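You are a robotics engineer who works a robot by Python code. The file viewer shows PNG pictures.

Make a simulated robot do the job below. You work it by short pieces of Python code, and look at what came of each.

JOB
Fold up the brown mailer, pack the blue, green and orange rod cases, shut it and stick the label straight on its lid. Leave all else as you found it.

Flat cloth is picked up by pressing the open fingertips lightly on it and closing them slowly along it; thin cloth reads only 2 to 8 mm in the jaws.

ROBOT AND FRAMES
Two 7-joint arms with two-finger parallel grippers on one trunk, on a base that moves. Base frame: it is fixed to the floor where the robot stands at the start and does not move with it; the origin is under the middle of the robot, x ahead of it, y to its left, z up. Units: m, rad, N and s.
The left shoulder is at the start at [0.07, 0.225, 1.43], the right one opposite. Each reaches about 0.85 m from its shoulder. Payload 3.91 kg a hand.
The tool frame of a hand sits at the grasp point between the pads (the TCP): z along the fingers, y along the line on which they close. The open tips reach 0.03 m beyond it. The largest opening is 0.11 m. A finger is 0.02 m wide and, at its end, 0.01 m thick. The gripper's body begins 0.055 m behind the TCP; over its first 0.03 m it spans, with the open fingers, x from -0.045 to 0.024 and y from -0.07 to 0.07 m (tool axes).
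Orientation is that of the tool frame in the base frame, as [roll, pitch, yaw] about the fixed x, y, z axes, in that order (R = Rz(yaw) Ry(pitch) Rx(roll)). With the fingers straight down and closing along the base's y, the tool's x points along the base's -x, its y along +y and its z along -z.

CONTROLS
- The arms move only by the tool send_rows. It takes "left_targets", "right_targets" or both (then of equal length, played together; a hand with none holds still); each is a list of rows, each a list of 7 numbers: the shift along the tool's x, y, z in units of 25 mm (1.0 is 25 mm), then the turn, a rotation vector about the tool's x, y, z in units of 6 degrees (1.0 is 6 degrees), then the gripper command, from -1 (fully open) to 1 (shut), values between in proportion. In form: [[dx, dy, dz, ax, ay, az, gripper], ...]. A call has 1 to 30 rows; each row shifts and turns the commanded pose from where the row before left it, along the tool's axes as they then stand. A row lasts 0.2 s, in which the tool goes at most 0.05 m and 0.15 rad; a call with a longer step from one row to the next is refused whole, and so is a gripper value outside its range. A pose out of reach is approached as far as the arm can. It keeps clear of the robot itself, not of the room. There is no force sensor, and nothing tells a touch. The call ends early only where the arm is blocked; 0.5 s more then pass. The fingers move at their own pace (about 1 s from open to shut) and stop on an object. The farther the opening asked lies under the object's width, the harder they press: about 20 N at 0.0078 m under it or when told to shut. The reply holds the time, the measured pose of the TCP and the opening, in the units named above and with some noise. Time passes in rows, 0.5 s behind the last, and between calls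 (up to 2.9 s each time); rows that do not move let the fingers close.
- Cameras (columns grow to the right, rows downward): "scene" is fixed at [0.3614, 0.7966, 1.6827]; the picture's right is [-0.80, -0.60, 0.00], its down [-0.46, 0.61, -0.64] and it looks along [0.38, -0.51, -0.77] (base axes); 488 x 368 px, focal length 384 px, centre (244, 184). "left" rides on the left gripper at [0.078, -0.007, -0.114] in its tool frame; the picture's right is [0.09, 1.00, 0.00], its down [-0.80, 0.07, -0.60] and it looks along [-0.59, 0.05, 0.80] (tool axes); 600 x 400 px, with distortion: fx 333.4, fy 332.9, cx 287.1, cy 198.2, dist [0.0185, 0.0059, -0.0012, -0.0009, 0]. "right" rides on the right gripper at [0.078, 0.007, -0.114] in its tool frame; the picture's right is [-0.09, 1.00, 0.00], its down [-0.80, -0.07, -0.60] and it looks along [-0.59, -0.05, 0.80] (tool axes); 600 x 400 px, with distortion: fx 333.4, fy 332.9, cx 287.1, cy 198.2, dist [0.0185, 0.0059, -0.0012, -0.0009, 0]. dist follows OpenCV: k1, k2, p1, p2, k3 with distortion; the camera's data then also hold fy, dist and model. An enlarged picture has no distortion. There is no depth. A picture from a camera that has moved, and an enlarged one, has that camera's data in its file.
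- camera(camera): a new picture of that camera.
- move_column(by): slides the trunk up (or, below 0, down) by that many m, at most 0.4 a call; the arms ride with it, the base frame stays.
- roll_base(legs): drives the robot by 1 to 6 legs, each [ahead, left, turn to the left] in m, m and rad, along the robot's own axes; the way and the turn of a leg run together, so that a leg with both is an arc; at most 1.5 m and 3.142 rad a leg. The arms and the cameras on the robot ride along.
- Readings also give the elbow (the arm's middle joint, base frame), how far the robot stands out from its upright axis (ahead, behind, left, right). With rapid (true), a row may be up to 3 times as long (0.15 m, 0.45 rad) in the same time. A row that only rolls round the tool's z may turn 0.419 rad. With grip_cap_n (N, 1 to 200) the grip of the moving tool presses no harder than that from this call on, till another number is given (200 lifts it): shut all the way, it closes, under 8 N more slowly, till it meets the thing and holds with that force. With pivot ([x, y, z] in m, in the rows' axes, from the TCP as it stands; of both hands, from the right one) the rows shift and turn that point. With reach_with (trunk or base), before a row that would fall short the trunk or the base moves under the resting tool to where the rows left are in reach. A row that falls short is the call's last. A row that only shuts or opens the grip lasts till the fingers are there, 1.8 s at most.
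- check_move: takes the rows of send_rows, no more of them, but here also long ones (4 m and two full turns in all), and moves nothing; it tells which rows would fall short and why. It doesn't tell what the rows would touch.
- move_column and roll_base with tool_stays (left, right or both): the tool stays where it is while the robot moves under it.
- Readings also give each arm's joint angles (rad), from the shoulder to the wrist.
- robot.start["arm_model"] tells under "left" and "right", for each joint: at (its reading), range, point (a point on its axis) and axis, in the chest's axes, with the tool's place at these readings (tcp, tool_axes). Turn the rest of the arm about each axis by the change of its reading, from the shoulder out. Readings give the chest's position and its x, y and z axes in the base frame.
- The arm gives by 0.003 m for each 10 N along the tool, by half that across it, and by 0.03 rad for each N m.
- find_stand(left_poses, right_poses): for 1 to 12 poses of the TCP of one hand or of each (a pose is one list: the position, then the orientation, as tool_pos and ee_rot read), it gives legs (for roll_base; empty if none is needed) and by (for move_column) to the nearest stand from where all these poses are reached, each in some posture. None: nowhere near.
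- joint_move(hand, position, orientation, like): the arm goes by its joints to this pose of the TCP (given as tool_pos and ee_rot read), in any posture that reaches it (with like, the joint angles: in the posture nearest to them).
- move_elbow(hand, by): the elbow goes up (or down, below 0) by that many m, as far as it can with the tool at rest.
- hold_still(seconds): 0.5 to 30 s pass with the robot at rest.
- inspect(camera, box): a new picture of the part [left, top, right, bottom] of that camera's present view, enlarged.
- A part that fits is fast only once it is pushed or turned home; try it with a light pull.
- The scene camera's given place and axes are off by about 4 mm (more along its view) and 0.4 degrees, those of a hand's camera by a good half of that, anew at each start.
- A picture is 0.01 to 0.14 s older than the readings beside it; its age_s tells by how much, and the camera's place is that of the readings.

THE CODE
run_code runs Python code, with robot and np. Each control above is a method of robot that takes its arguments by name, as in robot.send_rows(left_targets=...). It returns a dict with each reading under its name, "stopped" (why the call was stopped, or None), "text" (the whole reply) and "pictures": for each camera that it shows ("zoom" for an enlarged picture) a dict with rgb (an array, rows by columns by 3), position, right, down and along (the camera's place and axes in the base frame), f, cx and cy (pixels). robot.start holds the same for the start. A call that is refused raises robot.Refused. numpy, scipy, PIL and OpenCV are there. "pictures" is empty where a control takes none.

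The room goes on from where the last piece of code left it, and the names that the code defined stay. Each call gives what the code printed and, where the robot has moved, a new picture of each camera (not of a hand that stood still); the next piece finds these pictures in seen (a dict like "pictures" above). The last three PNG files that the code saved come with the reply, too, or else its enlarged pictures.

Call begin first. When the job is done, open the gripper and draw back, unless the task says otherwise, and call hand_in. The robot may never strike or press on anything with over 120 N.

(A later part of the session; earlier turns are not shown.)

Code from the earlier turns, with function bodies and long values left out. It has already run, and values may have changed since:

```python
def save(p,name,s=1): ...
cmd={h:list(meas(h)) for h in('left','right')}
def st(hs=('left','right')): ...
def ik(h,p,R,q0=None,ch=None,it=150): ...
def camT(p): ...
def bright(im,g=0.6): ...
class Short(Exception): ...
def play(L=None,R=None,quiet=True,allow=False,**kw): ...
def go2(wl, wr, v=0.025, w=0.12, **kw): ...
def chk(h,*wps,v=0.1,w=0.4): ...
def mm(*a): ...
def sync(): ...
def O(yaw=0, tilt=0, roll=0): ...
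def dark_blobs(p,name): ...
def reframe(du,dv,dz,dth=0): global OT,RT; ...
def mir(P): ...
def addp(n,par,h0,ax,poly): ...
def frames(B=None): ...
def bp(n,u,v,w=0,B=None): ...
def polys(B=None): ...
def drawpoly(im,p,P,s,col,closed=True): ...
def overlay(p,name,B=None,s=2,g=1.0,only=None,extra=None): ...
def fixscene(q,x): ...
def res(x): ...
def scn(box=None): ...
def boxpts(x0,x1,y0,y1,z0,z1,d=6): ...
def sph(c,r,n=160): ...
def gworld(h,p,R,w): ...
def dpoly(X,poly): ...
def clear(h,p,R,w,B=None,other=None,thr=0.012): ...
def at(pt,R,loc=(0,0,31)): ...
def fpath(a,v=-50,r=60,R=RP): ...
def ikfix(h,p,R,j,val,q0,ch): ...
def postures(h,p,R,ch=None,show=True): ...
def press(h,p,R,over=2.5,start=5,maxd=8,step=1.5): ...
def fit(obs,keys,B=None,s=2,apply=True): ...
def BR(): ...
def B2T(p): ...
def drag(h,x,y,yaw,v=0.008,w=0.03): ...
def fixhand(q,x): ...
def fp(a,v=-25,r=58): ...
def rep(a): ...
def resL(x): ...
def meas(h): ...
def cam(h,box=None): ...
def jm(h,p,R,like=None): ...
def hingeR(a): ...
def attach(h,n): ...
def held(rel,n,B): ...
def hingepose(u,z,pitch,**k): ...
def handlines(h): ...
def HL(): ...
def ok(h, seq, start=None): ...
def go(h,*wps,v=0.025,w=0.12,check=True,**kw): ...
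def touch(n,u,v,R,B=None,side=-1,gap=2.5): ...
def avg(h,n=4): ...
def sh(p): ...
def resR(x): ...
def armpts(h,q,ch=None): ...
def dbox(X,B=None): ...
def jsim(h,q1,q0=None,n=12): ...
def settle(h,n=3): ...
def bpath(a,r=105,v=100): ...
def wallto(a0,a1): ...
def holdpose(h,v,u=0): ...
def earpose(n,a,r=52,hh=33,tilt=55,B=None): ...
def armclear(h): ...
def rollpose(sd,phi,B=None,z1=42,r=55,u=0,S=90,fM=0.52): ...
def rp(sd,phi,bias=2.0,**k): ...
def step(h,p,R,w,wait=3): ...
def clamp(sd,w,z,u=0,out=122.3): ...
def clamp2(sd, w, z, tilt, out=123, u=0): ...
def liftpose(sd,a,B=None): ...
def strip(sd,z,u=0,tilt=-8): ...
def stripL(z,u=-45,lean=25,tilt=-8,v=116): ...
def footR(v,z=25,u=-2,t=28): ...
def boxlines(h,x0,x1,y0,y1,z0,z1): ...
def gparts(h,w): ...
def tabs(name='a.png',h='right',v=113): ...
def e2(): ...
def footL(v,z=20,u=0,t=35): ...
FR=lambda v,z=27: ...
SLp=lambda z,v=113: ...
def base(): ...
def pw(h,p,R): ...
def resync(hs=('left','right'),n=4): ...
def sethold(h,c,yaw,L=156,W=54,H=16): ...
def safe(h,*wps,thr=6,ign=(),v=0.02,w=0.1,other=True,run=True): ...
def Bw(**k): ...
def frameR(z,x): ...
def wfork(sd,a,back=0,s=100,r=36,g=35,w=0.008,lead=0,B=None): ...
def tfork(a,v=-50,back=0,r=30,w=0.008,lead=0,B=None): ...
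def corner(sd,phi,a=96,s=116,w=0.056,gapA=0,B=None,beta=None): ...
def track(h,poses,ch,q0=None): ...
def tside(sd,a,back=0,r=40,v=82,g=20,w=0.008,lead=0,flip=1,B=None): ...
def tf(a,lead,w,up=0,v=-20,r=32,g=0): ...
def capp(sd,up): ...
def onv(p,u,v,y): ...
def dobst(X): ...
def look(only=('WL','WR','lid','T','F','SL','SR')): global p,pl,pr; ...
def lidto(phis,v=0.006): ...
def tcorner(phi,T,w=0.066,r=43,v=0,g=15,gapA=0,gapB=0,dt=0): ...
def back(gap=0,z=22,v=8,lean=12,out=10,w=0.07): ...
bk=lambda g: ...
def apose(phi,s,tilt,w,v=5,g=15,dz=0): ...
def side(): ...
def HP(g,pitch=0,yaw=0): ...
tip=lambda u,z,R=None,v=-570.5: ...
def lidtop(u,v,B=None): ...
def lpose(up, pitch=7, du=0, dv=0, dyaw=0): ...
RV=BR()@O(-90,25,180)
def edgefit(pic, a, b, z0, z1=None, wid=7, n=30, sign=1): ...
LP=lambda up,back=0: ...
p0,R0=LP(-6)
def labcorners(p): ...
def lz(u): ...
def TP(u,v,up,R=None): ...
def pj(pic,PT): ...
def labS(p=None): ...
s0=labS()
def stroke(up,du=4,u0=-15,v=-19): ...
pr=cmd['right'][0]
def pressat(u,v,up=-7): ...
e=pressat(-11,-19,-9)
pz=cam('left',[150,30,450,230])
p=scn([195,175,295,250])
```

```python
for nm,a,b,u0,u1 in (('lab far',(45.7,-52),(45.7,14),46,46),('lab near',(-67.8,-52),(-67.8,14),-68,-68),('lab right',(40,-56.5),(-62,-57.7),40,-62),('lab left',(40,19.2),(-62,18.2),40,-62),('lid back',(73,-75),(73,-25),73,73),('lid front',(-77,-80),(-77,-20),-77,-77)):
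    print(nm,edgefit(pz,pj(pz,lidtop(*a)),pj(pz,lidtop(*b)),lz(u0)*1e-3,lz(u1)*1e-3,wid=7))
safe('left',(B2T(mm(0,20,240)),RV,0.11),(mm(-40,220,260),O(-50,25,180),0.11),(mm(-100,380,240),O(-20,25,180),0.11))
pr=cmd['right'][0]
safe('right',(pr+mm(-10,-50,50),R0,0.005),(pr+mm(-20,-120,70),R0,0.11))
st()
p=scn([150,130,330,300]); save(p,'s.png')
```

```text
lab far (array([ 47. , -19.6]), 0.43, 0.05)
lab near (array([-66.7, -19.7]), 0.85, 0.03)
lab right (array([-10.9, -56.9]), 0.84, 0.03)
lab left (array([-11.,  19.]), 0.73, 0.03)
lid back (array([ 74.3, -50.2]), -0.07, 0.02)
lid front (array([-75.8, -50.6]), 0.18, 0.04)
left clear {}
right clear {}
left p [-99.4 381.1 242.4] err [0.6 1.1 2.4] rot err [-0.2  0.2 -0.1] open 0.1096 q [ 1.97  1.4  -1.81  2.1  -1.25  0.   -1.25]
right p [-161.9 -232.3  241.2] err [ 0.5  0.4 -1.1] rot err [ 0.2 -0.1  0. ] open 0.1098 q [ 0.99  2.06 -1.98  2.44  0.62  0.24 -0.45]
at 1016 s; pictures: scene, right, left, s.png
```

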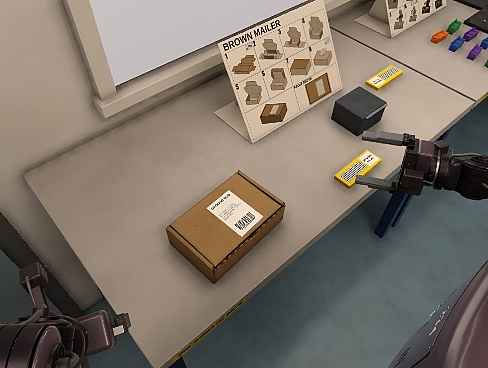

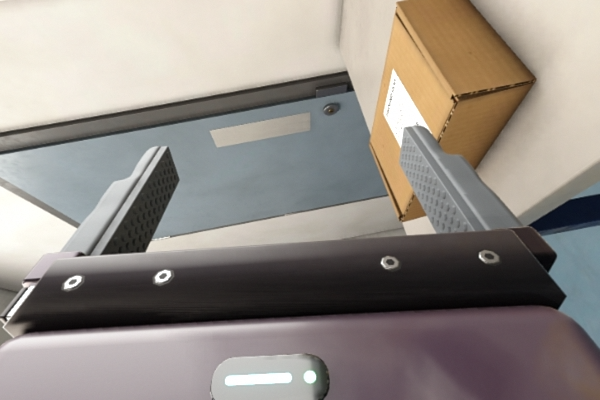

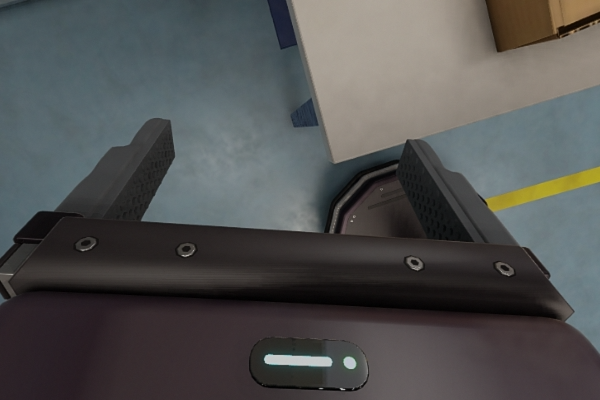

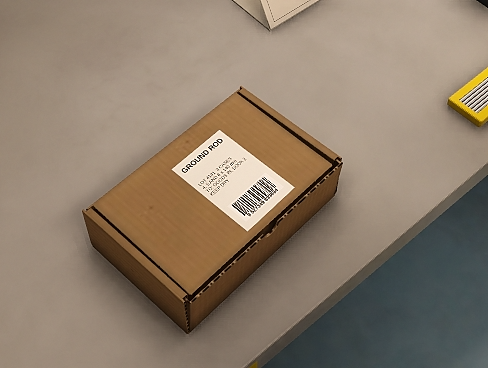

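```python
from PIL import Image
robot.hold_still(seconds=5)
a=robot.start['pictures']['scene']['rgb']; b=robot.camera(camera='scene')['pictures']['scene']['rgb']
im=np.concatenate([a,b],1)
Image.fromarray(im.astype(np.uint8)).resize((im.shape[1]*3//2,im.shape[0]*3//2),Image.LANCZOS).save('cmp.png')
p=scn([160,160,295,290]); save(p,'s.png')
p=scn([215,10,350,145]); save(p,'card.png',2)
```

```text
at 1021 s; pictures: scene, cmp.png, s.png, card.png
```

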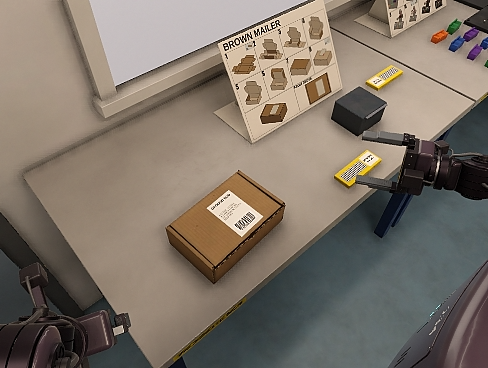

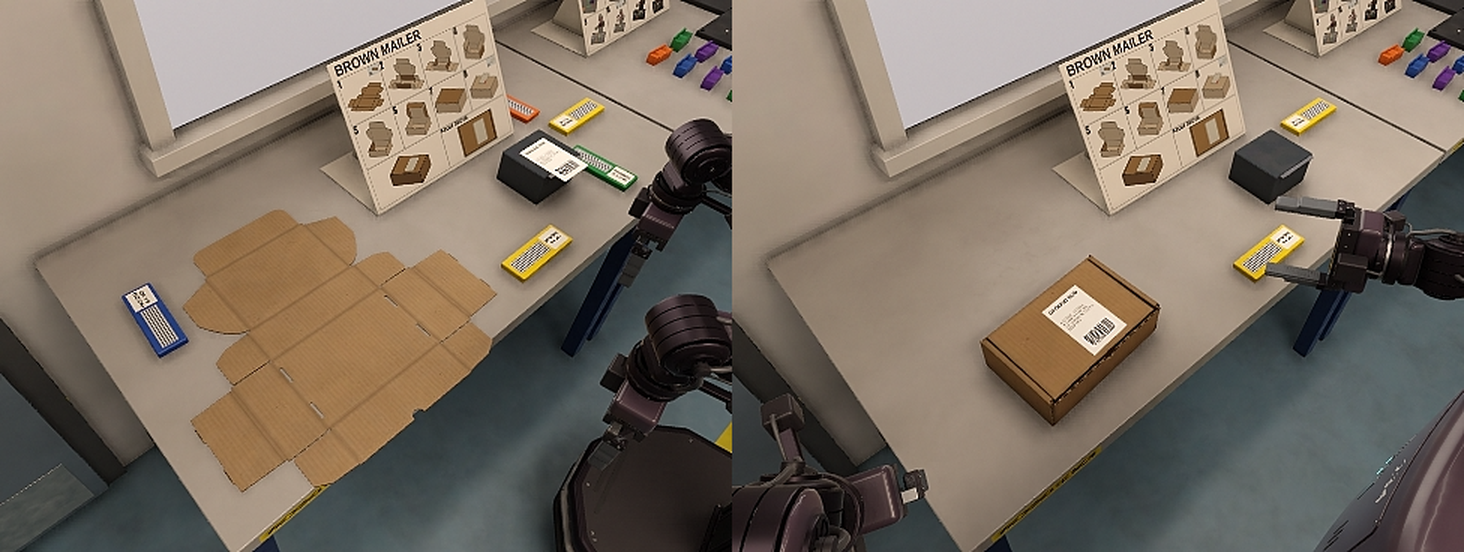

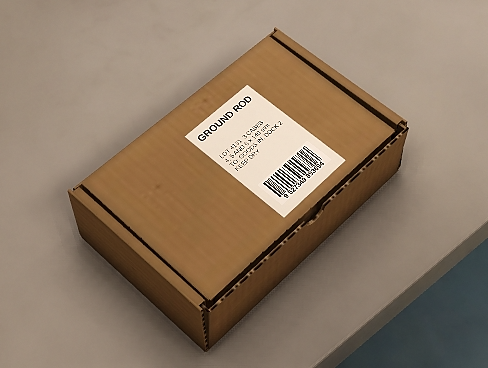

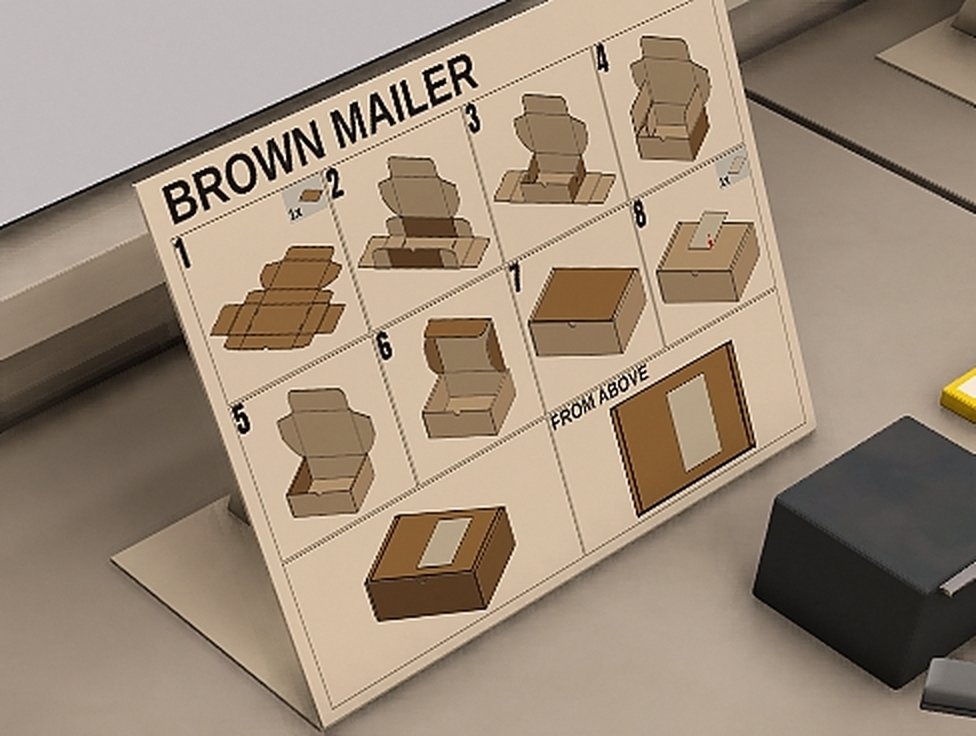

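Request:
hand_in()

```text
Handed in.
```

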